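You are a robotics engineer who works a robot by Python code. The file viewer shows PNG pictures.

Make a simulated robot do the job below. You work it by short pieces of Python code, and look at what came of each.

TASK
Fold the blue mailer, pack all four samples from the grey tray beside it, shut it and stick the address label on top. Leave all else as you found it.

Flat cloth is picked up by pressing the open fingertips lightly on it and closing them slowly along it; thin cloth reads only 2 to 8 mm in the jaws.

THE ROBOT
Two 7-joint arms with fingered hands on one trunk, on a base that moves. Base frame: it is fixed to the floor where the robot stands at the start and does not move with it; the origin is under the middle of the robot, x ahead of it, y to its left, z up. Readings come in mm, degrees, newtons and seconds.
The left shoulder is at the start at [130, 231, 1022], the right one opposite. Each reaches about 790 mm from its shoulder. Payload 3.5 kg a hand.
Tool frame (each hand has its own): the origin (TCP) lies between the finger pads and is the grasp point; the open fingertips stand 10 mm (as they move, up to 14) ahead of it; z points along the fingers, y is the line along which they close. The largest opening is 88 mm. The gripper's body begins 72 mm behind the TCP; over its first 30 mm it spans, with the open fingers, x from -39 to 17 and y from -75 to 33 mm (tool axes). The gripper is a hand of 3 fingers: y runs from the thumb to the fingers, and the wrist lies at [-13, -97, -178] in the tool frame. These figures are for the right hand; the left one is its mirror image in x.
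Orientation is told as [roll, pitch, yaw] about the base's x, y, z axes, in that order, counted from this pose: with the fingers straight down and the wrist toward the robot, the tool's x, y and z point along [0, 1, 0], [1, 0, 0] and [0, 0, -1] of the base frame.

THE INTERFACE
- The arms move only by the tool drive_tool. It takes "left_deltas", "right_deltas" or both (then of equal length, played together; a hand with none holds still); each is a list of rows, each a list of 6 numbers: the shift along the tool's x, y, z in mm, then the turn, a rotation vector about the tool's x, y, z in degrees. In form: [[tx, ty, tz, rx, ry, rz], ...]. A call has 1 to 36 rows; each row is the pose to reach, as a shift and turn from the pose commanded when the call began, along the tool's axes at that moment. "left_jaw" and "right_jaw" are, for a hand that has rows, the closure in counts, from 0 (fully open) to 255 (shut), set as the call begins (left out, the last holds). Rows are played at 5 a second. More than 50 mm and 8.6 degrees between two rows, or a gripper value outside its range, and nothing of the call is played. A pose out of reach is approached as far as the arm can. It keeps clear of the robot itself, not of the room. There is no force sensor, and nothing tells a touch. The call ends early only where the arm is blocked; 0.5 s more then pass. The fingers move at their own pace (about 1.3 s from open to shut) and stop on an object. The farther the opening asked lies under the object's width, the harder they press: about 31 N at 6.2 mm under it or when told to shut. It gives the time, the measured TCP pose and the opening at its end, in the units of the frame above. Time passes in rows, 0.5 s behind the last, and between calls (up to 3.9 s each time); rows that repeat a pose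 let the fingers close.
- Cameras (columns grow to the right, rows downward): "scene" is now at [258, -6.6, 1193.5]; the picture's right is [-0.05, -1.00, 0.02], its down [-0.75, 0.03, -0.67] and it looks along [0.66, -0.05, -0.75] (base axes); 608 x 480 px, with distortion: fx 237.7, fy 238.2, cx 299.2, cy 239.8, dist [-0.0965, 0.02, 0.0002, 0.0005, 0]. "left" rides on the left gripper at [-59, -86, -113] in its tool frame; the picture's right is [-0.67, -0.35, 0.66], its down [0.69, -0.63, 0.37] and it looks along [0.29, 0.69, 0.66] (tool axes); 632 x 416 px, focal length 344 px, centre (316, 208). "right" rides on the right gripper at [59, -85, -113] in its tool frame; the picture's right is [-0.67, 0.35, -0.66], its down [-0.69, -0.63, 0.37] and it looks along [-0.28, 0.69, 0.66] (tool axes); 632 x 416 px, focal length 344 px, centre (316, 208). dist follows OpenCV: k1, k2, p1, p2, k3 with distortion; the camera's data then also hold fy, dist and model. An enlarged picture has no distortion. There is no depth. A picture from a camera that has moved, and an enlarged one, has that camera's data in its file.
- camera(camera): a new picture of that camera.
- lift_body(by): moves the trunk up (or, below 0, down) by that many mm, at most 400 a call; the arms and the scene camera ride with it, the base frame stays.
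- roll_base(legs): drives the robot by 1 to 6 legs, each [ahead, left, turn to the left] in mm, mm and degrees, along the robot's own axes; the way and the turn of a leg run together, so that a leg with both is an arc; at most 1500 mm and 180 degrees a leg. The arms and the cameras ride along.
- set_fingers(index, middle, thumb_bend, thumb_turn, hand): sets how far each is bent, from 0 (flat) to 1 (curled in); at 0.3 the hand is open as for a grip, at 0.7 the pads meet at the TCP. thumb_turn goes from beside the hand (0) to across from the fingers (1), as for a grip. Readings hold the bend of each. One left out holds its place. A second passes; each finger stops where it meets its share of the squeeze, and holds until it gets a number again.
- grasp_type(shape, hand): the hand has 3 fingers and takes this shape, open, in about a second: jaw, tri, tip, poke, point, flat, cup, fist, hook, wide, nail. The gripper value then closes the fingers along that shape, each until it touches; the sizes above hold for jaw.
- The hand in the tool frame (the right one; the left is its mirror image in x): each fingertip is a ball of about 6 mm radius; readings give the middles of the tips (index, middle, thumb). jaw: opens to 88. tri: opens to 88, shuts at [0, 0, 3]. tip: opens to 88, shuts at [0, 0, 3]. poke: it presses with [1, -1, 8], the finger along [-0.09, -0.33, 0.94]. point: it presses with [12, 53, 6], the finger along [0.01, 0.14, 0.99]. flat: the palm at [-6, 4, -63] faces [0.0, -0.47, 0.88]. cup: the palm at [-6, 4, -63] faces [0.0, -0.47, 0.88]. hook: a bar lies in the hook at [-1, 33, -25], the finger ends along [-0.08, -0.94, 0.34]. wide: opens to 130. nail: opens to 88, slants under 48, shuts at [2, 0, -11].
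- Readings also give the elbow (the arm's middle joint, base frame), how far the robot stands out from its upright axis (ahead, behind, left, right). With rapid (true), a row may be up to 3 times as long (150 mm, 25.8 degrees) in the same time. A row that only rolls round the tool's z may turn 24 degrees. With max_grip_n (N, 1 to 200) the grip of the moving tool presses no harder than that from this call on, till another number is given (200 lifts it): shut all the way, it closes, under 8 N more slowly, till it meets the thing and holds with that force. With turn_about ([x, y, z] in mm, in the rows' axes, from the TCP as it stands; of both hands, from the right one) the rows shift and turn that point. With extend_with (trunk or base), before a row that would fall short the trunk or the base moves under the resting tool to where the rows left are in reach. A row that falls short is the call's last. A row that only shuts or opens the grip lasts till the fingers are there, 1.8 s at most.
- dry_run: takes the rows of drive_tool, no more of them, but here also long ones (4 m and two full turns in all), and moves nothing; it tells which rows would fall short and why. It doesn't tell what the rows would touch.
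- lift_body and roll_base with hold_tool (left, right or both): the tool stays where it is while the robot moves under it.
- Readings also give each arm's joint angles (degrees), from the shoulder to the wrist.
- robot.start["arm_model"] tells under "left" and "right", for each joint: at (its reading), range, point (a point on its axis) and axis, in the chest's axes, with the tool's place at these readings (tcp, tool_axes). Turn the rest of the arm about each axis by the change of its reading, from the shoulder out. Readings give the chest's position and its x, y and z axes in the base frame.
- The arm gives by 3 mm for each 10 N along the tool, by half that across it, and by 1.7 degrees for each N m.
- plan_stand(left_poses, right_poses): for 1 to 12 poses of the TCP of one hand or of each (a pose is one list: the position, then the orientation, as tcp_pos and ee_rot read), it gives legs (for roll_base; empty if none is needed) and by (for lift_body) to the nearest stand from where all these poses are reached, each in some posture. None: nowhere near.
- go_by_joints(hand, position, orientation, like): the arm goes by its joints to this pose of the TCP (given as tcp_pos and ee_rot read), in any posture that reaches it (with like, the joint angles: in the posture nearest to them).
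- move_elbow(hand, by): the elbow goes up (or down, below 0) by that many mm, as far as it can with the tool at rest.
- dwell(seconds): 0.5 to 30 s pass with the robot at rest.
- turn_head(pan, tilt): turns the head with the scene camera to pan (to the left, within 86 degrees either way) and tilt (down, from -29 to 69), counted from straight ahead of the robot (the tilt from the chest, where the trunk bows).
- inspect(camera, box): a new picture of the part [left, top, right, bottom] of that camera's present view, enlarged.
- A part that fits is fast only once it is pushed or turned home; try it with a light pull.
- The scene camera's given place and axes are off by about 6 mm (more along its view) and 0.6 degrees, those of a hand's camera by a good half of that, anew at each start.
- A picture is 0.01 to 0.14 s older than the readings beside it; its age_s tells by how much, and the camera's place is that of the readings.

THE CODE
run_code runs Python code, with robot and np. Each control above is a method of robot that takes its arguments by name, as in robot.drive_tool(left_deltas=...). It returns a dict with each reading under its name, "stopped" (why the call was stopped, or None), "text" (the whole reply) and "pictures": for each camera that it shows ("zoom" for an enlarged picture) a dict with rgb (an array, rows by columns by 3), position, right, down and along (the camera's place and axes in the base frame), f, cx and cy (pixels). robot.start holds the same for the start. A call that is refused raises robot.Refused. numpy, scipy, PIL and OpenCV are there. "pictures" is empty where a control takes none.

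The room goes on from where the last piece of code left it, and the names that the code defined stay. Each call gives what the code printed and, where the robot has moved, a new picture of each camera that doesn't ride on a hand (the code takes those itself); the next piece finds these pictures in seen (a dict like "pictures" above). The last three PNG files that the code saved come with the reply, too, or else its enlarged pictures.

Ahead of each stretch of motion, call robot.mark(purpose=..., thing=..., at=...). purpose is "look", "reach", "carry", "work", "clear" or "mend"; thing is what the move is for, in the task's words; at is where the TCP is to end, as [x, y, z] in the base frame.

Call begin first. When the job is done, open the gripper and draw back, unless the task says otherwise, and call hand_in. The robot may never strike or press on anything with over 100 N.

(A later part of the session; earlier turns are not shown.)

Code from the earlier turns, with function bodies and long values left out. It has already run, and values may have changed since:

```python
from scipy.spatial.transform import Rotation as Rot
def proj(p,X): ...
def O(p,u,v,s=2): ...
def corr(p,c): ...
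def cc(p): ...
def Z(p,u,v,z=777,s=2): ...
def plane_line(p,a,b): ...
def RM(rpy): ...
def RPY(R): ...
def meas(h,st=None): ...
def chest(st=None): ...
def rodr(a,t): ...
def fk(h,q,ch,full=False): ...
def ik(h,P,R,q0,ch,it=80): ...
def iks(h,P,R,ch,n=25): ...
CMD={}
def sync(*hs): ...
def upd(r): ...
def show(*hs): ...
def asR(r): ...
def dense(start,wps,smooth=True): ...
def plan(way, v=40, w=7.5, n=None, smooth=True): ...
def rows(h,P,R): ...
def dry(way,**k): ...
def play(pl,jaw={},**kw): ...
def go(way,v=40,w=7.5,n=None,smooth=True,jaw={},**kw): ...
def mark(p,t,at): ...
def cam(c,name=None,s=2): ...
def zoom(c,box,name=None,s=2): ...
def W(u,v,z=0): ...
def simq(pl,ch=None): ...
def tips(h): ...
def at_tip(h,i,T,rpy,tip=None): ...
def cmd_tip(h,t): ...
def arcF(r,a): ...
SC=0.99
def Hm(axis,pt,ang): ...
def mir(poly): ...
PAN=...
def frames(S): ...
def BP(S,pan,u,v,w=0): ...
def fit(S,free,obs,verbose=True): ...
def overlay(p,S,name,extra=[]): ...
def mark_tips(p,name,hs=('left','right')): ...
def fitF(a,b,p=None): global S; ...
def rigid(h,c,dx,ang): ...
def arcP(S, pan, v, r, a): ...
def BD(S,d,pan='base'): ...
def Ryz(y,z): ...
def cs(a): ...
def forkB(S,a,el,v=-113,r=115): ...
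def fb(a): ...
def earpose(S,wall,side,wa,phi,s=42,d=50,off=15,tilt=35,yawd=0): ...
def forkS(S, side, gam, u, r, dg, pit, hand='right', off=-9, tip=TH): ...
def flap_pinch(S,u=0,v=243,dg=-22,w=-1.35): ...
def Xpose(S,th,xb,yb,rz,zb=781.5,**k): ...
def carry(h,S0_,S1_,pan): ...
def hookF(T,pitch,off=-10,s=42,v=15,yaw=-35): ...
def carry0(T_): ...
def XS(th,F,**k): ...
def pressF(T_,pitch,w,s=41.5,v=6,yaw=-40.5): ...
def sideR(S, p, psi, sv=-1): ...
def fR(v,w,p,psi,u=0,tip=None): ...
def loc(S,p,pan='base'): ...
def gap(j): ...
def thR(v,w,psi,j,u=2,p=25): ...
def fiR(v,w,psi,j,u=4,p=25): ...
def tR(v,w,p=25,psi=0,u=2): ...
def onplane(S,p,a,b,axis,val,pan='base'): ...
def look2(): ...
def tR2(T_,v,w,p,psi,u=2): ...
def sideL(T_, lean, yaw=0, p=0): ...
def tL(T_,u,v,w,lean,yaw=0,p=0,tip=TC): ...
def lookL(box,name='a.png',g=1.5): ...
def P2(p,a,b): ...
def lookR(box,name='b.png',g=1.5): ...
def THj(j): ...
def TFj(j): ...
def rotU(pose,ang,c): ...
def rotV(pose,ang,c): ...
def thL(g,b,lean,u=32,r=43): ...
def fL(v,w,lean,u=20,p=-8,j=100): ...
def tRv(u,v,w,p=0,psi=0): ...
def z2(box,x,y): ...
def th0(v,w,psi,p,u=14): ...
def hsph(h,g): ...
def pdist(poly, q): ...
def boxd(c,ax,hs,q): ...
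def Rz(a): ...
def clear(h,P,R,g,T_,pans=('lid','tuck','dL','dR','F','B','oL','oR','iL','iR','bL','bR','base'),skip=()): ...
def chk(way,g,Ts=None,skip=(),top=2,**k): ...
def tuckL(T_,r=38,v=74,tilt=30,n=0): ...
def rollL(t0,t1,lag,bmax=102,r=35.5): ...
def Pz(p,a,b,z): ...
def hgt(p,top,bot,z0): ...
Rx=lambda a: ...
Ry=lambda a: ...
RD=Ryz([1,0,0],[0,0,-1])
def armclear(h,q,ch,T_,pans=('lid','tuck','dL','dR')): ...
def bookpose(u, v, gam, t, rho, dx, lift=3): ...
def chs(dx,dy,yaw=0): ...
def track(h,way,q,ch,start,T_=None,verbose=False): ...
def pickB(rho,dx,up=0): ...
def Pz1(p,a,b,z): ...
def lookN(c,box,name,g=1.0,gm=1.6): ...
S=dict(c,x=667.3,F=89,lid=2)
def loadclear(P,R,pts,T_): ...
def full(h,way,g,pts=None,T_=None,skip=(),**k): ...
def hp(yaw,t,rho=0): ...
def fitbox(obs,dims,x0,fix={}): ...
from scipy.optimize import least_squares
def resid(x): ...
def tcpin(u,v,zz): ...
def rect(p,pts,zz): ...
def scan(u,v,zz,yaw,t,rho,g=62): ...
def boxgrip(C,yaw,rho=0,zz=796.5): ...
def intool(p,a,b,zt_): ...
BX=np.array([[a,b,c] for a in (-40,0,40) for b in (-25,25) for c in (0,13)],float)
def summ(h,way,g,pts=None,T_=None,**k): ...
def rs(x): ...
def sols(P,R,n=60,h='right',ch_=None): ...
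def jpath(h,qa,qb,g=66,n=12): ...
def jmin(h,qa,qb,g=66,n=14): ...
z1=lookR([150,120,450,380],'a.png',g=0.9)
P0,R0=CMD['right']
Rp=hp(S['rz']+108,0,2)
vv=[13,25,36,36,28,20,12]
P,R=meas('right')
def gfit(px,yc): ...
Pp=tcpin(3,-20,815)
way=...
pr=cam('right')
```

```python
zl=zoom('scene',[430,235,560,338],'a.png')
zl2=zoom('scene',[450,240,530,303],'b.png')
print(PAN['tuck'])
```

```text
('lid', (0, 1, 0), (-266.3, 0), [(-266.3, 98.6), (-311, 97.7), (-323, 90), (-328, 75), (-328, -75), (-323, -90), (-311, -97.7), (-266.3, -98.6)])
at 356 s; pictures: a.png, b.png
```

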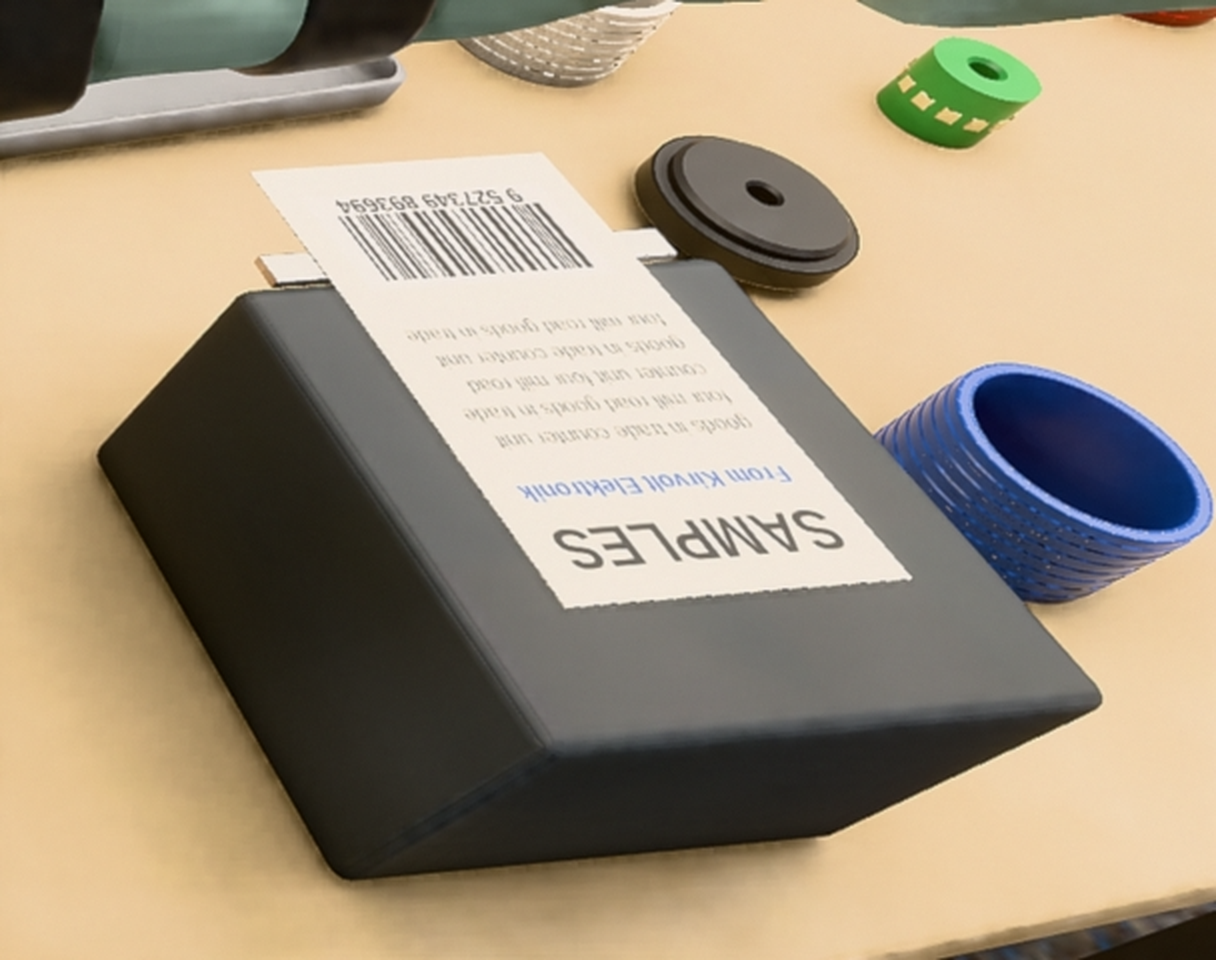

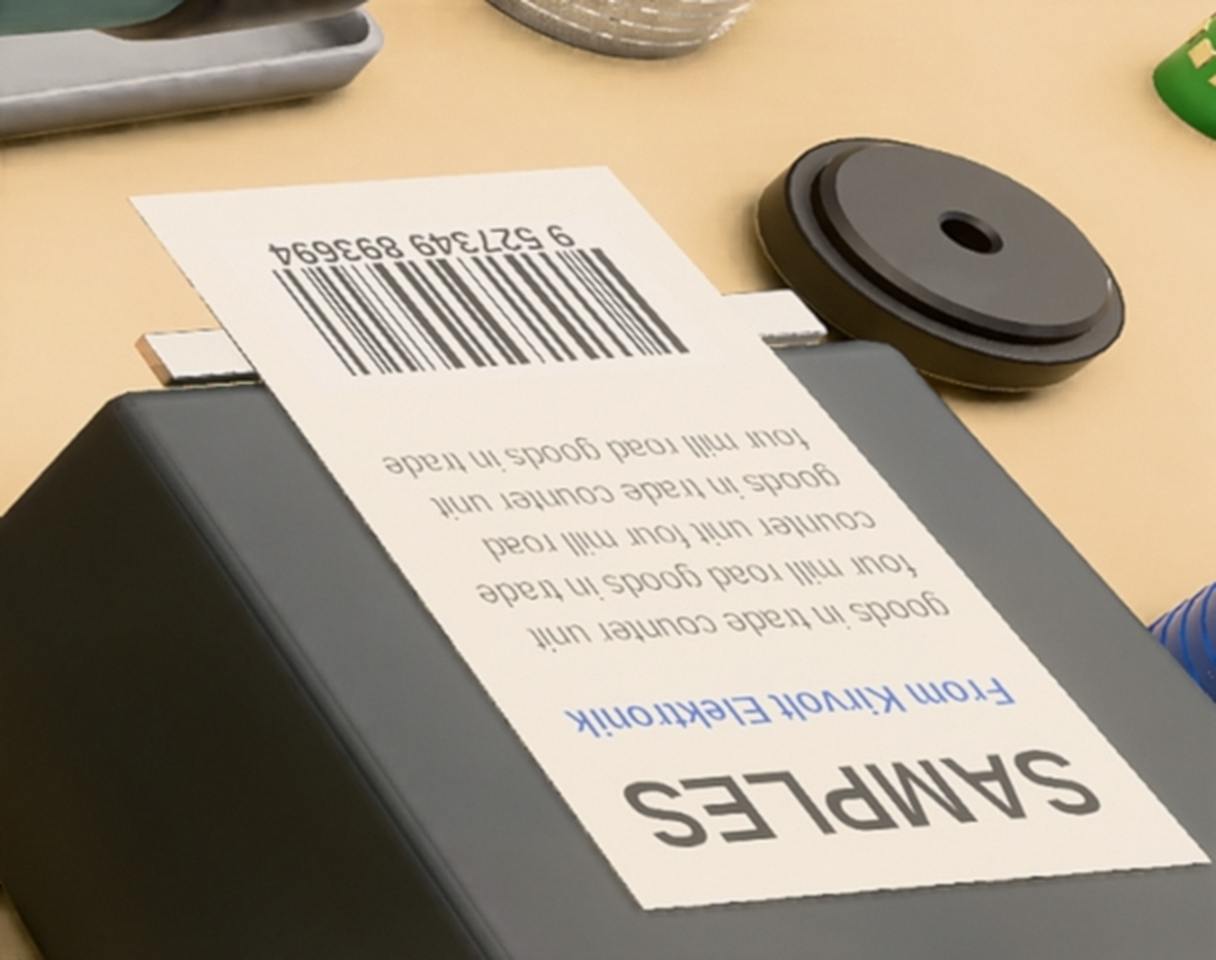

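```python
def Tst(th,phi,tuck=52.5,base=None,thL=None):
    T=dict(base or S);T['dL']=th if thL is None else thL;T['dR']=th;T['lid']=180-phi-T['B']-4;T['tuck']=tuck;return T
def lidang(T):
    a=BP(T,'lid',-136,0);b=BP(T,'lid',-266,0);d=b-a;return np.degrees(np.arctan2(d[2],d[:2]@[np.cos(np.radians(T['rz'])),np.sin(np.radians(T['rz']))]))
print(lidang(S),S['B'],S['lid'])
def Tst(th,phi,tuck=52.5,base=None,thL=None):
    T=dict(base or S);T['dL']=th if thL is None else thL;T['dR']=th;T['lid']=180-phi-T['B'];T['tuck']=tuck;return T
print(lidang(Tst(0,50)),SC)
def flapP(h,T,s,d,psi,chi,woff=0):
    pan='dL' if h=='left' else 'dR';sg=1 if h=='left' else -1
    p=BP(T,pan,-136-s,sg*(103+d),0);nrm=lambda x:x/np.linalg.norm(x)
    es=nrm(BP(T,pan,-137-s,sg*(103+d),0)-p);ed=nrm(BP(T,pan,-136-s,sg*(104+d),0)-p);ew=nrm(BP(T,pan,-136-s,sg*(103+d),1)-p)
    ps,c=np.radians([psi,chi]);z0=-(np.cos(ps)*es+np.sin(ps)*ed)
    zt=np.cos(c)*z0+np.sin(c)*ew;yt=np.cos(c)*ew-np.sin(c)*z0;R=np.array([np.cross(yt,zt),yt,zt]).T
    return p+ew*woff-R@[0,0,3],R
def chshift(dx,dy=0): c=chest();return (c[0]+[dx,dy,0],c[1])
def evalflap(seq,dx=-150,dy=35,s=83,d=44,g=3):
    c2=chshift(dx,dy)
    for h,q in (('left',[60,80,-20,125,130,-110,90]),('right',[60,80,-20,125,130,-110,90])):
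        q=np.array(q,float)
        for th,phi,psi,chi in seq:
            T=Tst(th,phi);P,R=flapP(h,T,s,d,psi,chi)
            for _ in range(3): q,e=ik(h,P,R,q,c2)
            cl=clear(h,P,R,g,T,pans=('lid','tuck','F','B','oL','oR','iL','iR','bL','bR'))
            pts=fk(h,q,c2,True)[2]
            print(h[0],th,phi,psi,chi,P.round(0),Rot.from_matrix(R@RD.T).as_euler('xyz',degrees=True).round(0),cl[:2],armclear(h,q,c2,T,pans=('lid','tuck')),round(e,1),q.round(0),'wr',round(np.linalg.norm(pts[5]-pts[1])))
evalflap([(0,93,0,0),(45,92,0,10),(95,88,0,25),(95,70,-5,30),(95,50,-10,30),(95,50,-20,35),(95,50,0,30)])
```

```text
92.99999999999997 85 2
50.0 0.99
l 0 93 0 0 [581. 160. 934.] [ 0. -3.  4.] [(29, 'tuck', 'rootI'), (31, 'lid', 'tipI')] (125, 'lid', 6) 0.1 [ 101.   64.  -53.  138.  116. -131.  141.] wr 267
l 45 92 0 10 [614. 150. 935.] [  1. -11. -41.] [(11, 'tuck', 'rootI'), (31, 'lid', 'dipI')] (130, 'lid', 6) 0.0 [  67.   55.  -16.  131.   99. -106.   64.] wr 294
l 95 88 0 25 [635. 118. 932.] [ -2. -25. -90.] [(-1, 'tuck', 'rootI'), (25, 'lid', 'pipI')] (125, 'tuck', 6) 0.0 [  65.   38.   -8.  101.  133. -105.    1.] wr 417
l 95 70 -5 30 [658. 120. 914.] [-17. -31. -82.] [(2, 'tuck', 'prI'), (21, 'lid', 'pipI')] (95, 'stand', 6) 0.1 [  65.   36.   -8.   89.  140. -105.    0.] wr 459
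l 95 50 -10 30 [675. 121. 887.] [-35. -29. -73.] [(0, 'tuck', 'prI'), (18, 'lid', 'pipI')] (80, 'stand', 6) 0.0 [  67.   35.  -12.   75.  147. -108.    3.] wr 500
l 95 50 -20 35 [675. 121. 887.] [-25. -36. -76.] [(1, 'tuck', 'prI'), (9, 'lid', 'prI')] (102, 'stand', 6) 0.0 [  62.   33.   -6.   82.  141. -103.   -5.] wr 481
l 95 50 0 30 [676. 121. 886.] [-45. -26. -69.] [(4, 'tuck', 'prI'), (25, 'bL', 'tipM')] (74, 'stand', 6) 0.0 [  69.   35.  -16.   70.  153. -110.    9.] wr 515
r 0 93 0 0 [ 601. -130.  934.] [ 0. -3.  4.] [(29, 'tuck', 'rootI'), (31, 'lid', 'tipI')] (125, 'lid', 6) 0.0 [  85.   71.  -37.  136.  109. -122.  116.] wr 273
r 45 92 0 10 [ 632. -116.  935.] [ -1. -11.  49.] [(11, 'tuck', 'rootI'), (31, 'lid', 'dipI')] (130, 'lid', 6) 0.2 [  61.   57.   -9.  125.  106. -100.   44.] wr 323
r 95 88 0 25 [649. -81. 932.] [  2. -25.  98.] [(-1, 'tuck', 'rootI'), (25, 'lid', 'pipI')] (74, 'disp', 2) 0.0 [  68.   43.   -9.   92.  147. -112.   -7.] wr 451
r 95 70 -5 30 [672. -79. 914.] [ 17. -31.  90.] [(2, 'tuck', 'prI'), (21, 'lid', 'pipI')] (51, 'disp', 2) 0.0 [  70.   40.  -13.   77.  154. -114.   -6.] wr 495
r 95 50 -10 30 [689. -78. 887.] [ 35. -29.  81.] [(0, 'tuck', 'prI'), (18, 'lid', 'pipI')] (35, 'disp', 2) 0.0 [  74.   38.  -19.   61.  162. -119.   -2.] wr 535
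r 95 50 -20 35 [689. -79. 887.] [ 25. -36.  84.] [(1, 'tuck', 'prI'), (9, 'lid', 'prI')] (23, 'disp', 3) 0.0 [  68.   37.  -12.   69.  155. -113.  -11.] wr 517
r 95 50 0 30 [690. -78. 886.] [ 45. -26.  77.] [(4, 'tuck', 'prI'), (25, 'bR', 'tipM')] (36, 'disp', 2) 0.0 [  75.   30.   -8.   54.  162. -135.   17.] wr 550
at 356 s; pictures: none, as the robot has not moved
```

```python
c2=chshift(-130,35);res=[]
for s,d in [(83,44),(75,45),(68,45)]:
  for phi in (52,):
    for psi in (-15,-5,5,15):
        for chi in (10,20,30):
            row=[]
            for h,q in (('left',[75,45,-25,80,147,-100,3]),('right',[85,50,-35,65,155,-100,-2])):
                T=Tst(94,phi);P,R=flapP(h,T,s,d,psi,chi);q=np.array(q,float)
                for _ in range(2): q,e=ik(h,P,R,q,c2)
                cl=clear(h,P,R,3,T,pans=('lid','tuck','F','B','oL','oR','iL','iR','bL','bR'))
                row.append((cl[:2],armclear(h,q,c2,T,pans=('lid','tuck')),round(e),q[4].round()))
            print(s,d,phi,psi,chi,row[0],row[1][1:])
```

```text
83 44 52 -15 10 ([(-8, 'tuck', 'rootM'), (11, 'lid', 'prI')], (45, 'stand', 6), 0, np.float64(148.0)) ((69, 'stand', 6), 0, np.float64(161.0))
83 44 52 -15 20 ([(-7, 'tuck', 'rootM'), (12, 'lid', 'prI')], (61, 'stand', 6), 0, np.float64(147.0)) ((57, 'disp', 2), 0, np.float64(161.0))
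83 44 52 -15 30 ([(-1, 'tuck', 'prI'), (13, 'lid', 'prI')], (86, 'stand', 6), 0, np.float64(145.0)) ((38, 'disp', 3), 0, np.float64(162.0))
83 44 52 -5 10 ([(-11, 'tuck', 'rootI'), (21, 'lid', 'prI')], (28, 'stand', 6), 0, np.float64(157.0)) ((55, 'disp', 1), 9, np.float64(162.0))
83 44 52 -5 20 ([(-7, 'tuck', 'rootI'), (21, 'lid', 'pipI')], (49, 'stand', 6), 0, np.float64(154.0)) ((41, 'disp', 2), 0, np.float64(162.0))
83 44 52 -5 30 ([(2, 'tuck', 'prI'), (22, 'lid', 'pipI')], (78, 'stand', 6), 0, np.float64(151.0)) ((24, 'disp', 2), 0, np.float64(162.0))
83 44 52 5 10 ([(-5, 'tuck', 'rootI'), (19, 'gusL', 'fl')], (20, 'stand', 6), 0, np.float64(162.0)) ((52, 'disp', 1), 31, np.float64(162.0))
83 44 52 5 20 ([(-3, 'tuck', 'rootI'), (27, 'bL', 'tipM')], (43, 'stand', 6), 0, np.float64(162.0)) ((37, 'disp', 2), 15, np.float64(162.0))
83 44 52 5 30 ([(7, 'tuck', 'rootI'), (27, 'bL', 'tipM')], (73, 'stand', 6), 0, np.float64(157.0)) ((22, 'disp', 2), 0, np.float64(162.0))
83 44 52 15 10 ([(3, 'tuck', 'rootI'), (9, 'gusL', 'fl')], (25, 'gusL', 6), 15, np.float64(162.0)) ((51, 'disp', 1), 48, np.float64(162.0))
83 44 52 15 20 ([(6, 'tuck', 'rootI'), (26, 'bL', 'tipM')], (40, 'stand', 6), 0, np.float64(162.0)) ((35, 'disp', 2), 29, np.float64(162.0))
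83 44 52 15 30 ([(13, 'tuck', 'prI'), (26, 'bL', 'tipM')], (71, 'stand', 6), 0, np.float64(162.0)) ((35, 'disp', 3), 9, np.float64(162.0))
75 45 52 -15 10 ([(-9, 'tuck', 'rootI'), (11, 'lid', 'rootI')], (51, 'stand', 6), 0, np.float64(147.0)) ((74, 'disp', 2), 0, np.float64(160.0))
75 45 52 -15 20 ([(-6, 'tuck', 'rootI'), (12, 'lid', 'rootI')], (67, 'stand', 6), 0, np.float64(146.0)) ((53, 'disp', 2), 0, np.float64(161.0))
75 45 52 -15 30 ([(6, 'tuck', 'prI'), (13, 'lid', 'prI')], (93, 'stand', 6), 0, np.float64(145.0)) ((33, 'disp', 3), 0, np.float64(162.0))
75 45 52 -5 10 ([(-7, 'tuck', 'b1'), (21, 'lid', 'prI')], (35, 'stand', 6), 0, np.float64(156.0)) ((53, 'disp', 1), 6, np.float64(162.0))
75 45 52 -5 20 ([(-4, 'tuck', 'rootI'), (22, 'bL', 'tipM')], (56, 'stand', 6), 0, np.float64(153.0)) ((37, 'disp', 2), 0, np.float64(162.0))
75 45 52 -5 30 ([(7, 'tuck', 'rootI'), (22, 'bL', 'tipM')], (85, 'stand', 6), 0, np.float64(151.0)) ((22, 'disp', 2), 0, np.float64(162.0))
75 45 52 5 10 ([(1, 'tuck', 'b1'), (21, 'bL', 'tipM')], (26, 'gusL', 6), 0, np.float64(162.0)) ((49, 'disp', 1), 29, np.float64(162.0))
75 45 52 5 20 ([(2, 'tuck', 'rootI'), (21, 'bL', 'tipM')], (50, 'stand', 6), 0, np.float64(161.0)) ((34, 'disp', 2), 13, np.float64(162.0))
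75 45 52 5 30 ([(10, 'tuck', 'rootI'), (21, 'bL', 'tipM')], (80, 'stand', 6), 0, np.float64(157.0)) ((18, 'disp', 2), 0, np.float64(162.0))
75 45 52 15 10 ([(10, 'tuck', 'rootI'), (11, 'gusL', 'fl')], (25, 'gusL', 6), 14, np.float64(162.0)) ((46, 'disp', 2), 47, np.float64(162.0))
75 45 52 15 20 ([(11, 'tuck', 'rootI'), (20, 'bL', 'tipM')], (47, 'stand', 6), 0, np.float64(162.0)) ((31, 'disp', 2), 29, np.float64(162.0))
75 45 52 15 30 ([(17, 'tuck', 'rootI'), (20, 'bL', 'tipM')], (78, 'gusL', 6), 0, np.float64(162.0)) ((24, 'disp', 2), 8, np.float64(162.0))
68 45 52 -15 10 ([(-9, 'tuck', 'b1'), (8, 'lid', 'rootI')], (57, 'stand', 6), 0, np.float64(147.0)) ((70, 'disp', 2), 0, np.float64(159.0))
68 45 52 -15 20 ([(-3, 'tuck', 'rootI'), (9, 'lid', 'rootI')], (74, 'stand', 6), 0, np.float64(145.0)) ((50, 'disp', 2), 0, np.float64(160.0))
68 45 52 -15 30 ([(8, 'tuck', 'rootI'), (13, 'lid', 'prI')], (99, 'stand', 6), 0, np.float64(144.0)) ((30, 'disp', 3), 0, np.float64(161.0))
68 45 52 -5 10 ([(-7, 'tuck', 'b1'), (17, 'bL', 'tipM')], (41, 'stand', 6), 0, np.float64(155.0)) ((50, 'disp', 1), 3, np.float64(162.0))
68 45 52 -5 20 ([(1, 'tuck', 'rootI'), (17, 'bL', 'tipM')], (63, 'stand', 6), 0, np.float64(153.0)) ((34, 'disp', 2), 0, np.float64(162.0))
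68 45 52 -5 30 ([(10, 'tuck', 'rootI'), (17, 'bL', 'tipM')], (91, 'stand', 6), 0, np.float64(150.0)) ((20, 'disp', 3), 0, np.float64(162.0))
68 45 52 5 10 ([(2, 'tuck', 'b1'), (16, 'bL', 'tipM')], (28, 'gusL', 6), 0, np.float64(162.0)) ((46, 'disp', 2), 28, np.float64(162.0))
68 45 52 5 20 ([(8, 'tuck', 'rootI'), (16, 'bL', 'tipM')], (56, 'stand', 6), 0, np.float64(160.0)) ((31, 'disp', 2), 12, np.float64(162.0))
68 45 52 5 30 ([(14, 'tuck', 'rootI'), (16, 'bL', 'tipM')], (86, 'gusL', 6), 0, np.float64(156.0)) ((16, 'disp', 2), 0, np.float64(162.0))
68 45 52 15 10 ([(14, 'gusL', 'fl'), (14, 'tuck', 'b1')], (26, 'gusL', 6), 12, np.float64(162.0)) ((42, 'disp', 2), 47, np.float64(162.0))
68 45 52 15 20 ([(15, 'bL', 'tipM'), (15, 'iL', 'tipM')], (51, 'gusL', 6), 0, np.float64(162.0)) ((28, 'disp', 2), 28, np.float64(162.0))
68 45 52 15 30 ([(15, 'bL', 'tipM'), (15, 'iL', 'tipM')], (80, 'gusL', 6), 0, np.float64(162.0)) ((20, 'disp', 3), 7, np.float64(162.0))
at 356 s; pictures: none, as the robot has not moved
```

```python
def flapP(h,T,s,d,psi,chi,lam=0,woff=0):
    pan='dL' if h=='left' else 'dR';sg=1 if h=='left' else -1
    p=BP(T,pan,-136-s,sg*(103+d),0);nrm=lambda x:x/np.linalg.norm(x)
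    es=nrm(BP(T,pan,-137-s,sg*(103+d),0)-p);ed=nrm(BP(T,pan,-136-s,sg*(104+d),0)-p);ew=nrm(BP(T,pan,-136-s,sg*(103+d),1)-p)
    ps,c=np.radians([psi,chi]);z0=-(np.cos(ps)*es+np.sin(ps)*ed)
    zt=np.cos(c)*z0+np.sin(c)*ew;yt=np.cos(c)*ew-np.sin(c)*z0;R=np.array([np.cross(yt,zt),yt,zt]).T
    R=Rot.from_rotvec(-z0*np.radians(lam)*sg).as_matrix()@R
    return p+ew*woff-R@[0,0,3],R
c2=chshift(-130,35)
for s,d in [(74,45)]:
  for phi in (50,):
   for lam in (15,30):
    for psi in (-10,0,10,20):
        for chi in (5,15,25):
            row=[]
            for h,q in (('left',[75,45,-25,80,147,-100,3]),('right',[85,50,-35,65,155,-100,-2])):
                T=Tst(94,phi);P,R=flapP(h,T,s,d,psi,chi,lam);q=np.array(q,float)
                for _ in range(2): q,e=ik(h,P,R,q,c2)
                cl=clear(h,P,R,3,T,pans=('lid','tuck','F','B','oL','oR','iL','iR','bL','bR'))
                row.append((cl[:2],armclear(h,q,c2,T,pans=('lid','tuck')),round(e),int(q[4])))
            print(lam,psi,chi,row[0],row[1][1:],Rot.from_matrix(R@RD.T).as_euler('xyz',degrees=True).round(0))
```

```text
15 -10 5 ([(-15, 'tuck', 'b1'), (18, 'bL', 'tipM')], (53, 'stand', 6), 0, 143) ((71, 'stand', 6), 0, 155) [30.  1. 82.]
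15 -10 15 ([(-6, 'tuck', 'rootI'), (18, 'bL', 'tipM')], (71, 'stand', 6), 0, 139) ((72, 'disp', 2), 0, 152) [30. -8. 77.]
15 -10 25 ([(-2, 'tuck', 'rootI'), (16, 'lid', 'rootI')], (97, 'stand', 6), 0, 134) ((56, 'disp', 3), 0, 150) [ 31. -17.  71.]
15 0 5 ([(-10, 'tuck', 'b1'), (16, 'bL', 'tipM')], (32, 'stand', 6), 0, 153) ((49, 'stand', 6), 0, 162) [39.  3. 82.]
15 0 15 ([(0, 'tuck', 'rootI'), (17, 'bL', 'tipM')], (53, 'stand', 6), 0, 147) ((68, 'disp', 2), 0, 161) [39. -5. 76.]
15 0 25 ([(1, 'tuck', 'rootI'), (17, 'bL', 'tipM')], (82, 'stand', 6), 0, 142) ((54, 'disp', 2), 0, 157) [ 40. -12.  70.]
15 10 5 ([(1, 'tuck', 'b1'), (15, 'bL', 'tipM')], (14, 'gusL', 6), 0, 162) ((49, 'stand', 6), 21, 162) [49.  6. 84.]
15 10 15 ([(8, 'tuck', 'rootI'), (16, 'bL', 'tipM')], (42, 'stand', 6), 0, 156) ((49, 'disp', 2), 0, 162) [49. -1. 76.]
15 10 25 ([(7, 'tuck', 'rootI'), (16, 'bL', 'tipM')], (71, 'stand', 6), 0, 149) ((41, 'disp', 2), 0, 162) [49. -8. 68.]
15 20 5 ([(2, 'gusL', 'fl'), (14, 'tuck', 'b1')], (10, 'gusL', 6), 13, 162) ((55, 'stand', 6), 42, 162) [59.  8. 85.]
15 20 15 ([(15, 'bL', 'tipM'), (15, 'iL', 'tipM')], (36, 'stand', 6), 0, 162) ((42, 'disp', 2), 19, 162) [58.  3. 77.]
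15 20 25 ([(15, 'bL', 'tipM'), (16, 'iL', 'tipM')], (64, 'stand', 6), 0, 157) ((27, 'disp', 2), 0, 162) [58. -3. 68.]
30 -10 5 ([(-14, 'tuck', 'b1'), (17, 'bL', 'tipM')], (77, 'stand', 6), 0, 134) ((93, 'stand', 6), 0, 144) [27.  8. 68.]
30 -10 15 ([(-5, 'tuck', 'rootI'), (17, 'bL', 'tipM')], (99, 'stand', 6), 0, 127) ((94, 'disp', 2), 0, 140) [27. -1. 64.]
30 -10 25 ([(-4, 'tuck', 'rootI'), (15, 'lid', 'rootI')], (115, 'lid', 6), 0, 119) ((83, 'disp', 3), 0, 136) [ 27. -10.  59.]
30 0 5 ([(-10, 'tuck', 'b1'), (16, 'bL', 'tipM')], (49, 'stand', 6), 0, 144) ((65, 'stand', 6), 0, 154) [36. 12. 70.]
30 0 15 ([(-1, 'tuck', 'b1'), (16, 'bL', 'tipM')], (73, 'stand', 6), 0, 136) ((89, 'disp', 2), 0, 149) [35.  4. 65.]
30 0 25 ([(-1, 'tuck', 'rootI'), (16, 'bL', 'tipM')], (101, 'stand', 6), 0, 128) ((80, 'disp', 3), 0, 143) [35. -4. 59.]
30 10 5 ([(1, 'tuck', 'b1'), (15, 'bL', 'tipM')], (27, 'gusL', 6), 0, 154) ((42, 'stand', 6), 0, 162) [46. 17. 73.]
30 10 15 ([(5, 'tuck', 'b1'), (15, 'bL', 'tipM')], (51, 'stand', 6), 0, 146) ((74, 'stand', 6), 0, 158) [44. 10. 66.]
30 10 25 ([(6, 'tuck', 'rootI'), (15, 'bL', 'tipM')], (79, 'stand', 6), 0, 137) ((76, 'disp', 2), 0, 151) [43.  2. 59.]
30 20 5 ([(7, 'gusL', 'wr'), (14, 'bL', 'tipM')], (5, 'gusL', 6), 0, 162) ((42, 'stand', 6), 23, 162) [55. 20. 77.]
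30 20 15 ([(14, 'bL', 'tipM'), (15, 'iL', 'tipM')], (36, 'stand', 6), 0, 155) ((59, 'stand', 6), 0, 162) [53. 15. 68.]
30 20 25 ([(14, 'bL', 'tipM'), (15, 'iL', 'tipM')], (63, 'stand', 6), 0, 146) ((70, 'disp', 2), 0, 160) [51.  8. 60.]
at 356 s; pictures: none, as the robot has not moved
```

```python
SEQ=[(4,93,8,-4,-6),(25,92,10,2,-8),(60,91,12,12,5),(97,88,14,22,20),(97,70,13,22,20),(97,50,11,23,20)]
def evalflap(seq,c2,s=76,d=45,g=3):
    for h,q in (('left',[90,80,-35,125,130,-110,110]),('right',[90,80,-35,125,130,-110,110])):
        q=np.array(q,float)
        for th,phi,psi,chi,lam in seq:
            T=Tst(th,phi);P,R=flapP(h,T,s,d,psi,chi,lam)
            for _ in range(3): q,e=ik(h,P,R,q,c2)
            cl=clear(h,P,R,g,T,pans=('lid','tuck','F','B','oL','oR','iL','iR','bL','bR'))
            pts=fk(h,q,c2,True)[2]
            print(h[0],th,phi,P.round(0),Rot.from_matrix(R@RD.T).as_euler('xyz',degrees=True).round(0),cl[:2],armclear(h,q,c2,T,pans=('lid','tuck')),round(e,1),q.round(0),'wr',round(np.linalg.norm(pts[5]-pts[1])))
evalflap(SEQ,chshift(-145,20))
P0,R0=CMD['right']
Pe=flapP('right',Tst(4,93),76,45,8,-4,-6);Pe=(Pe[0]+[145,-20,0]-Pe[1][:,2]*75,Pe[1]);print(Pe[0])
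way=[(P0+[0,0,-2],R0),(P0+[1,0,30],R0),(tcpin(14,-36,882),hp(S['rz']+108,0,5)),(np.array([735,-115,925.]),hp(85,0,7)),(np.array([752,-165,975.]),hp(45,0,7)),Pe]
vv=[1.3,20,30,36,36,30]
full('right',way,58,v=vv,w=8);dry({'right':way},v=vv,w=8)
```

```text
l 4 93 [585. 162. 927.] [-7.  0. -6.] [(32, 'lid', 'tipI'), (35, 'tuck', 'rootI')] (128, 'lid', 6) 0.0 [  85.   73.  -38.  138.  108. -110.  113.] wr 265
l 25 92 [602. 159. 928.] [ -9.  -5. -29.] [(28, 'tuck', 'rootI'), (33, 'lid', 'tipI')] (135, 'lid', 6) 0.0 [ 69.  70. -23. 132. 104. -94.  75.] wr 290
l 60 91 [624. 143. 928.] [-11. -11. -49.] [(18, 'tuck', 'rootI'), (34, 'lid', 'tipI')] (129, 'tuck', 6) 0.0 [ 63.  61. -16. 121. 111. -88.  43.] wr 338
l 97 88 [636. 116. 926.] [-16. -16. -68.] [(8, 'tuck', 'rootI'), (34, 'lid', 'tipI')] (114, 'tuck', 6) 0.0 [ 66.  51. -17. 107. 127. -92.  19.] wr 397
l 97 70 [657. 118. 907.] [-32. -10. -64.] [(7, 'tuck', 'rootI'), (34, 'lid', 'tipI')] (89, 'stand', 6) 0.0 [ 71.  49. -23.  91. 139. -97.  21.] wr 453
l 97 50 [672. 119. 881.] [-49.  -4. -61.] [(6, 'tuck', 'rootI'), (18, 'bL', 'tipM')] (61, 'stand', 6) 0.0 [  73.   45.  -29.   75.  151. -103.   25.] wr 501
r 4 93 [ 605. -131.  927.] [ 7.  0. 14.] [(32, 'lid', 'tipI'), (35, 'tuck', 'rootI')] (128, 'lid', 6) 0.0 [  78.   72.  -31.  133.  107. -105.   96.] wr 287
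r 25 92 [ 622. -126.  928.] [ 9. -5. 37.] [(28, 'tuck', 'rootI'), (33, 'lid', 'tipI')] (135, 'lid', 6) 0.0 [ 66.  67. -19. 126. 108. -94.  61.] wr 320
r 60 91 [ 641. -107.  928.] [ 11. -11.  57.] [(18, 'tuck', 'rootI'), (34, 'lid', 'tipI')] (128, 'disp', 2) 0.0 [ 64.  57. -15. 113. 119. -92.  32.] wr 370
r 97 88 [649. -79. 926.] [ 16. -16.  76.] [(8, 'tuck', 'rootI'), (34, 'lid', 'tipI')] (87, 'disp', 2) 0.1 [ 69.  48. -17.  98. 135. -99.  12.] wr 428
r 97 70 [671. -77. 907.] [ 32. -10.  72.] [(7, 'tuck', 'rootI'), (34, 'lid', 'tipI')] (68, 'disp', 2) 0.0 [  75.   46.  -26.   81.  146. -106.   16.] wr 484
r 97 50 [686. -76. 881.] [49. -4. 69.] [(6, 'tuck', 'rootI'), (18, 'bR', 'tipM')] (48, 'disp', 2) 0.0 [  80.   41.  -33.   63.  159. -114.   21.] wr 532
[ 752.8 -160.5 1001.8]
0 [672.   1. 813.] [(23, 'base', 'tipM'), (33, 'dR', 'cam')]  (43, 'tuck', 6) 0.1 [112.  54. -92. 116. 134. -50. -28.]
1 [672.   1. 817.] [(27, 'base', 'tipM'), (33, 'dR', 'cam')]  (42, 'tuck', 6) 0.0 
2 [672.   1. 840.] [(35, 'dR', 'cam'), (36, 'tuck', 'cam2')]  (41, 'tuck', 6) 0.0 
3 [678.  -6. 867.] [(26, 'tuck', 'cam'), (47, 'F', 'th')]  (55, 'tuck', 6) 0.0 
4 [688. -22. 889.] [(36, 'tuck', 'cam'), (45, 'bR', 'th')]  (76, 'tuck', 6) 0.0 [119.  60. -88. 113. 150. -62. -27.]
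5 [705. -53. 903.] [(44, 'bR', 'th'), (46, 'iR', 'th')]  (81, 'stand', 6) 0.0 
6 [723. -89. 914.] [(55, 'F', 'tipM'), (58, 'bR', 'tipM')]  (84, 'stand', 6) 0.0 
7 [ 735. -114.  925.] [(64, 'bR', 'tipM'), (65, 'F', 'tipM')]  (99, 'stand', 6) 0.0 
8 [ 740. -129.  936.] [(77, 'bR', 'tipI'), (78, 'oR', 'tipM')]  (119, 'stand', 6) 0.0 [124.  82. -93. 115. 149. -61. -11.]
9 [ 745. -143.  946.] [(77, 'gusR', 'pipM'), (91, 'bR', 'tipI')]  (138, 'stand', 6) 0.0 
10 [ 748. -154.  956.] [(78, 'gusR', 'pipM'), (94, 'stand', 'rootM')]  (155, 'stand', 6) 0.0 
11 [ 751. -162.  965.] [(82, 'gusR', 'pipM'), (89, 'stand', 'rootM')]  (166, 'dR', 7) 0.0 
12 [ 752. -165.  974.] [(85, 'stand', 'prM'), (87, 'gusR', 'pipM')]  (167, 'dR', 7) 0.1 [136.  91. -99. 122. 131. -58.  27.]
13 [ 752. -165.  982.] [(81, 'stand', 'pipM'), (89, 'gusR', 'pipI')]  (168, 'dR', 7) 0.1 
14 [ 753. -164.  989.] [(77, 'stand', 'pipM'), (91, 'gusR', 'pipI')]  (169, 'dR', 7) 0.2 
15 [ 753. -163.  996.] [(75, 'stand', 'pipM'), (94, 'gusR', 'pipI')]  (169, 'dR', 7) 0.2 
16 [ 753. -160. 1002.] [(74, 'stand', 'pipM'), (97, 'gusR', 'dipI')]  (170, 'dR', 7) 0.2 [ 149.   89. -105.  127.  115.  -69.   79.]
17 rows: every row is in reach
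right fingertips at the last pose, as now bent (base frame): [[775.0, -149.0, 999.0], [779.0, -163.0, 997.0], [726.0, -168.0, 999.0]]
at 356 s; pictures: scene
```

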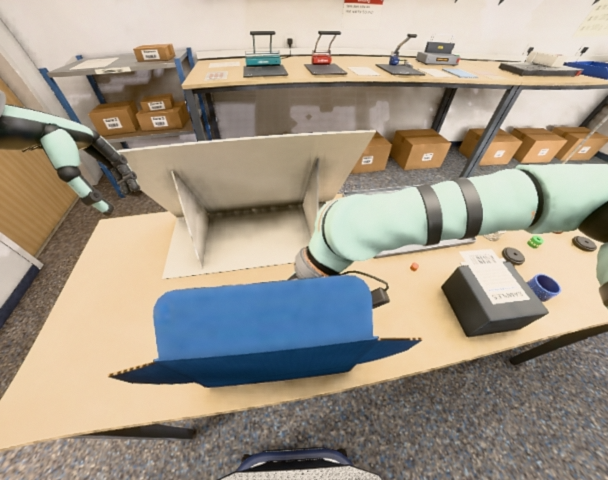

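```python
mark('clear','Diodes sample',Pe[0])
r=go({'right':way},v=vv,w=8,jaw={'right':140})
show('right');pl=cam('left','c.png')
mark('reach','dust flaps of the mailer',[605,-131,927])
r=upd(robot.roll_base(legs=[[-145,21,0]]));print(r['text'][:1500]);sync();show()
ps=cam('scene');overlay(ps,S,'a.png');pr=cam('right');overlay(pr,S,'b.png')
```

```text
right [ 752.  -161.9 1001.1] [ 7.5  0.1 14.3] err [-0.8 -1.4 -0.7] [ 0.1 -0.1 -0.2] w 58.3 tips [[4.7, 34.5, 2.8], [-9.6, 34.7, 2.8], [0.0, -35.3, 2.7]] q [149.9, 88.7, -104.4, 128.1, 115.6, -70.1, 79.8]
clock: 362.6
left_tcp_pos: [597.6, 216.8, 1033.4]
left_ee_rot: [-21.9, 13.0, 5.0]
left_grip_width: 46.1
left_shape: jaw
left_bend: [0.49, 0.49, 0.5, 1.0]
left_fingertips: [[-5.2, 28.7, 4.3], [10.1, 28.7, 3.1], [0.3, -29.9, 2.4]]
left_joint angles: [92.3, 84.6, -31.3, 117.7, 136.0, -110.2, 110.4]
left_elbow: [399.0, 500.9, 1071.5]
right_tcp_pos: [599.8, -140.8, 1003.5]
right_ee_rot: [7.3, -0.1, 14.2]
right_grip_width: 58.3
right_shape: wide
right_bend: [0.43, 0.43, 0.43, 0.99]
right_fingertips: [[4.7, 34.5, 2.8], [-9.6, 34.7, 2.8], [0.0, -35.3, 2.7]]
right_joint angles: [150.0, 88.7, -104.3, 128.2, 115.6, -70.1, 79.8]
right_elbow: [363.1, -447.0, 1179.9]
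trunk travel left (down, up): [-101.0, 354.0]
robot x, y, heading: [115.0, 20.8, 0.1]
stands out: [546.0, 258.0, 557.0, 534.0]
chest position: [186.0, 16.3, 1009.9]
chest axes: [[0.9458, 0.0038, -0.3247], [-0.0041, 1.0, -0.0003], [0.3247, 0.0016, 0.9458]]
head pan, tilt: [-3.3, 29.2]
left [ 597.6  216.8 1033.4] [-21.9  13.    5. ] err [0. 0. 0.] [0. 0. 0.] w 46.1 tips [[-5.2, 28.7, 4.3], [10.1, 28.7, 3.1], [0.3, -29.9, 2.4]] q [92.3, 84.6, -31.3, 117.7, 136.0, -110.2, 110.4]
right [ 599.8 -140.8 1003.5] [ 7.3 -0.1 14.2] err [0. 0. 0.] [0. 0. 0.] w 58.3 tips [[4.7, 34.5, 2.8], [-9.6, 34.7, 2.8], [0.0, -35.3, 2.7]] q [150.0, 88.7, -104.3, 128.2, 115.6, -70.1, 79.8]
at 363 s; pictures: scene, c.png, a.png, b.png
```

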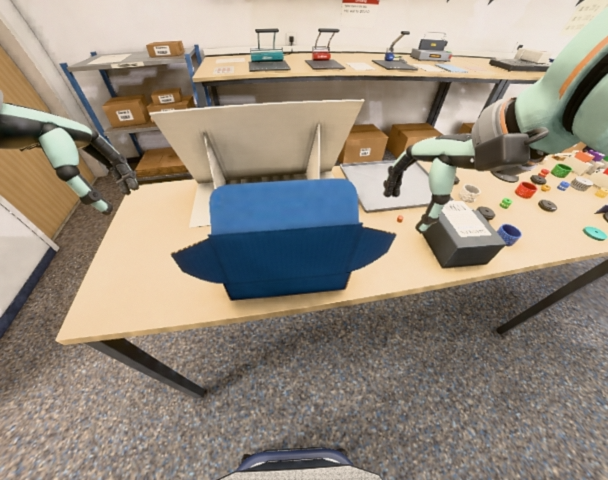

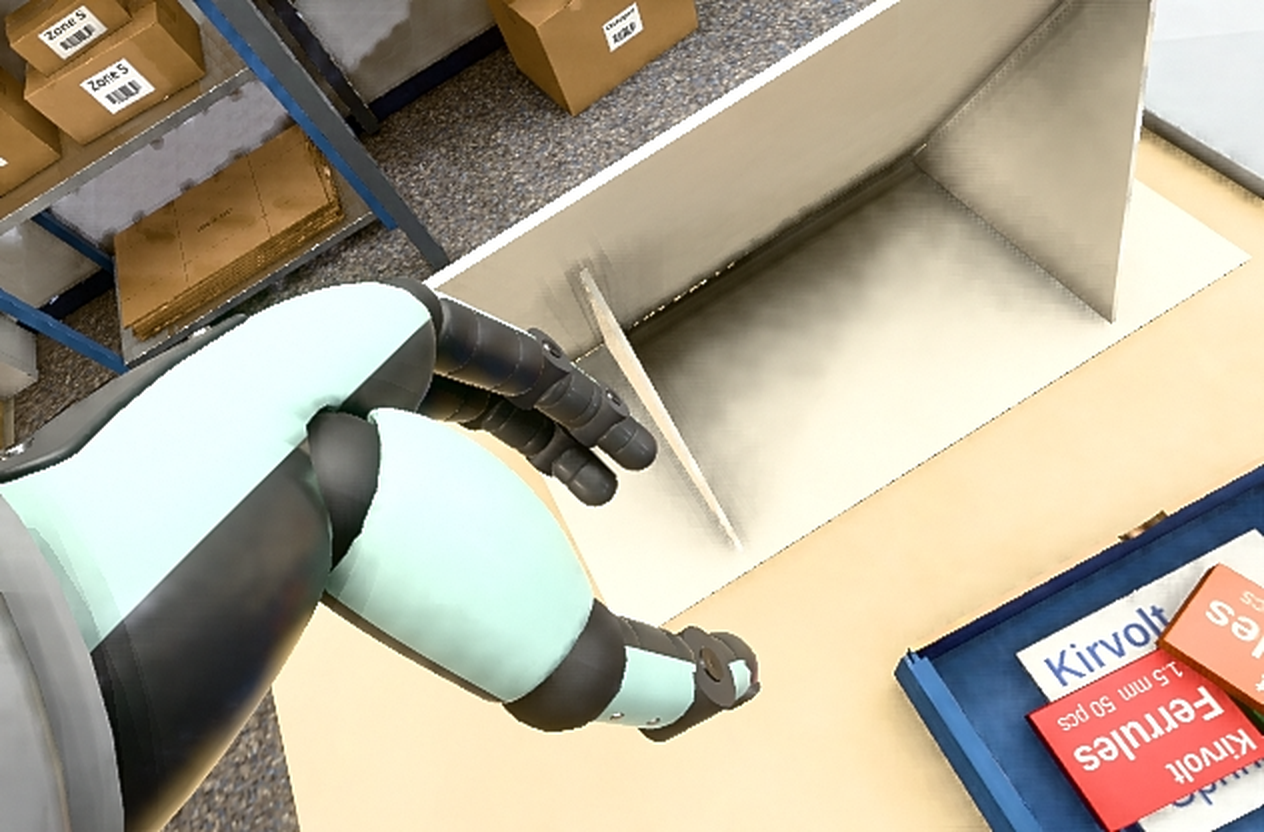

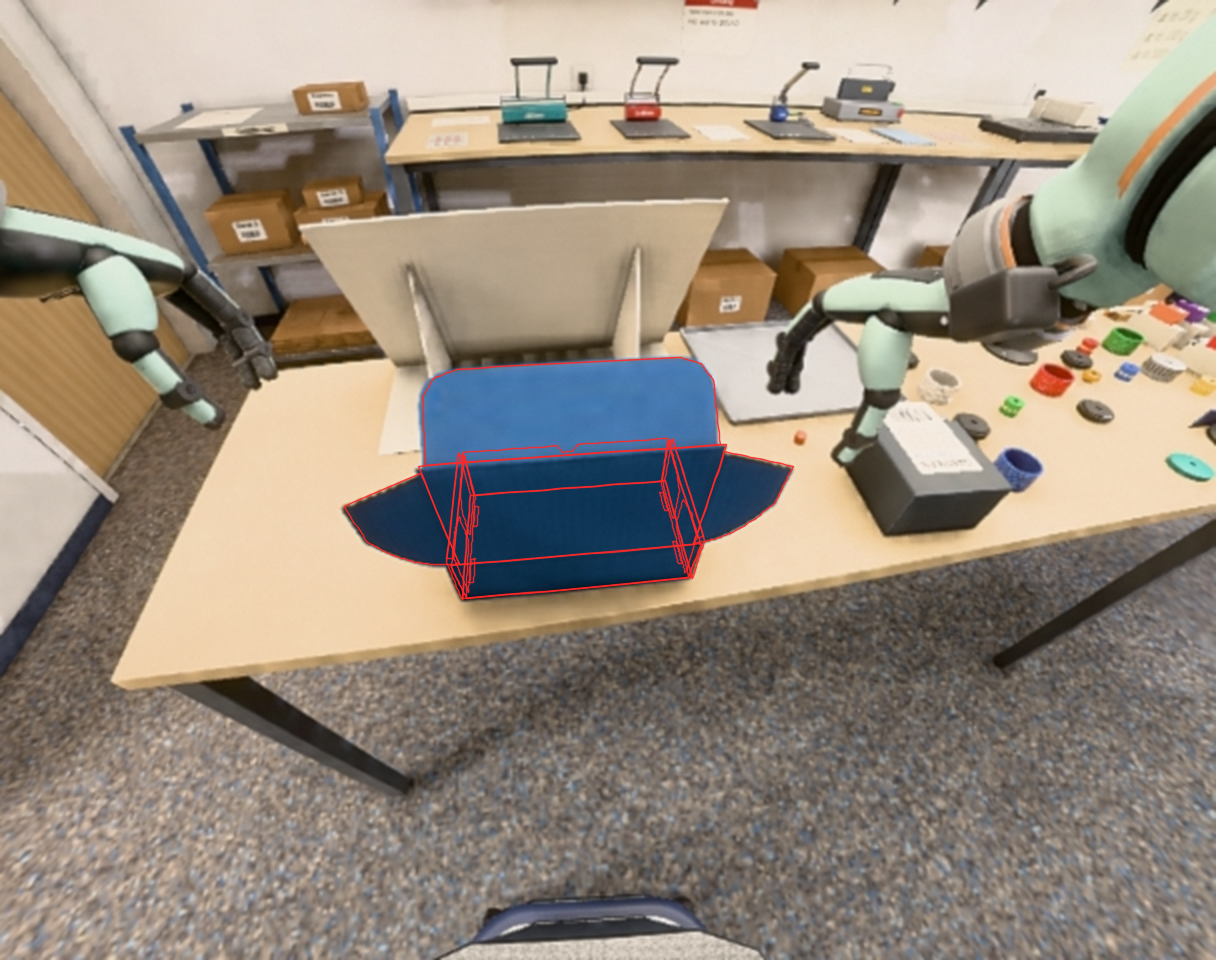

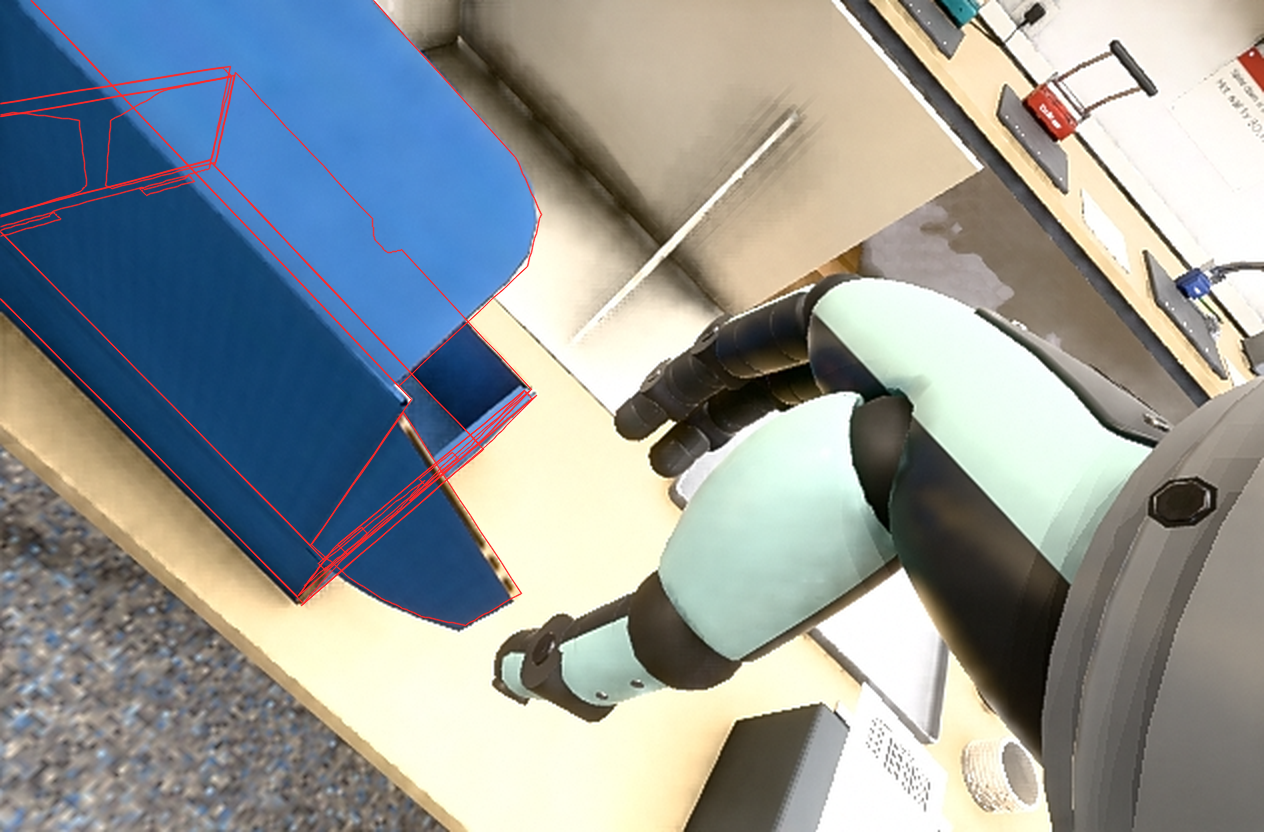

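```python
sF,dF=76,45
def fp(h,th,phi,psi,chi,lam,base=None): return flapP(h,Tst(th,phi,base=base),sF,dF,psi,chi,lam)
th0={'left':-5,'right':0.5}
G0={h:fp(h,th0[h],93,8,-4,-10) for h in ('left','right')}
app={h:[(G0[h][0]-G0[h][1][:,2]*52,G0[h][1]),G0[h]] for h in G0}
fold={h:[fp(h,*x) for x in [(12,93,9,-1,-8),(30,92,10,3,-7),(45,91.5,11,8,-2),(60,91,12,12,5),(80,90,13,18,14),(96,88,14,22,20),(96,70,13,22,20),(96,60,12,22,20),(96,50,11,23,20)]] for h in G0}
for h in G0: summ(h,app[h],30,v=[25,15],w=6)
dry({h:app[h]+fold[h] for h in G0},v=20,w=6)
```

```text
7 hand (3, 'dL', 'th', 4) arm (128, 'dL', 6, 6) ik 0.0 load (0,) q [  88.   73.  -41.  124.  108. -115.  114.] [  96.   82.  -33.  139.  130. -111.  122.]
5 hand (3, 'dR', 'th', 2) arm (129, 'dR', 6, 4) ik 0.0 load (0,) q [ 140.   86. -108.  129.   96.  -66.   80.] [ 146.   88. -105.  134.  110.  -60.   87.]
24 rows: every row is in reach
left fingertips at the last pose, as now bent (base frame): [[681.0, 92.0, 883.0], [691.0, 97.0, 873.0], [656.0, 145.0, 877.0]]
right fingertips at the last pose, as now bent (base frame): [[695.0, -43.0, 883.0], [704.0, -46.0, 872.0], [672.0, -110.0, 875.0]]
at 363 s; pictures: scene
```

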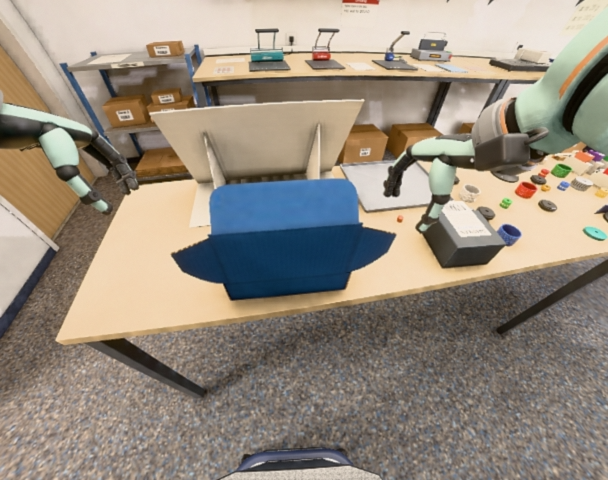

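```python
mark('reach','dust flaps of the mailer',G0['right'][0])
r=go(app,v=[28,16],w=6,jaw={'left':160,'right':190})
show()
pl=cam('left');overlay(pl,S,'a.png');pr=cam('right');overlay(pr,S,'b.png')
for h,pan in (('left','dL'),('right','dR')): print([loc(S,t,pan) for t in tips(h)])
```

```text
left [578.5 162.  925.7] [-7.7  0.  -1.5] err [ 0.9  0.8 -1.4] [-0.1  0.4 -0.1] w 32.4 tips [[-5.0, 21.5, 2.9], [8.6, 21.9, 3.4], [0.2, -23.4, 2.2]] q [87.7, 73.7, -40.8, 139.9, 108.6, -112.6, 121.7]
right [ 603.1 -131.5  923.5] [ 7.2 -0.3 14.8] err [ 0.7 -0.  -3.8] [-0.1  0.  -0.2] w 32.2 tips [[4.7, 22.0, 3.3], [-8.6, 22.3, 2.6], [-0.2, -22.8, 2.8]] q [139.2, 86.1, -106.7, 134.7, 95.2, -61.2, 88.9]
[array([-210.3,  139.2,   22.4]), array([-207.8,  152.4,   25.6]), array([-212.6,  153.9,  -20.7])]
[array([-207.5, -138.9,   22.4]), array([-206.3, -152. ,   25.4]), array([-209.4, -153. ,  -20.9])]
at 365 s; pictures: scene, a.png, b.png
```

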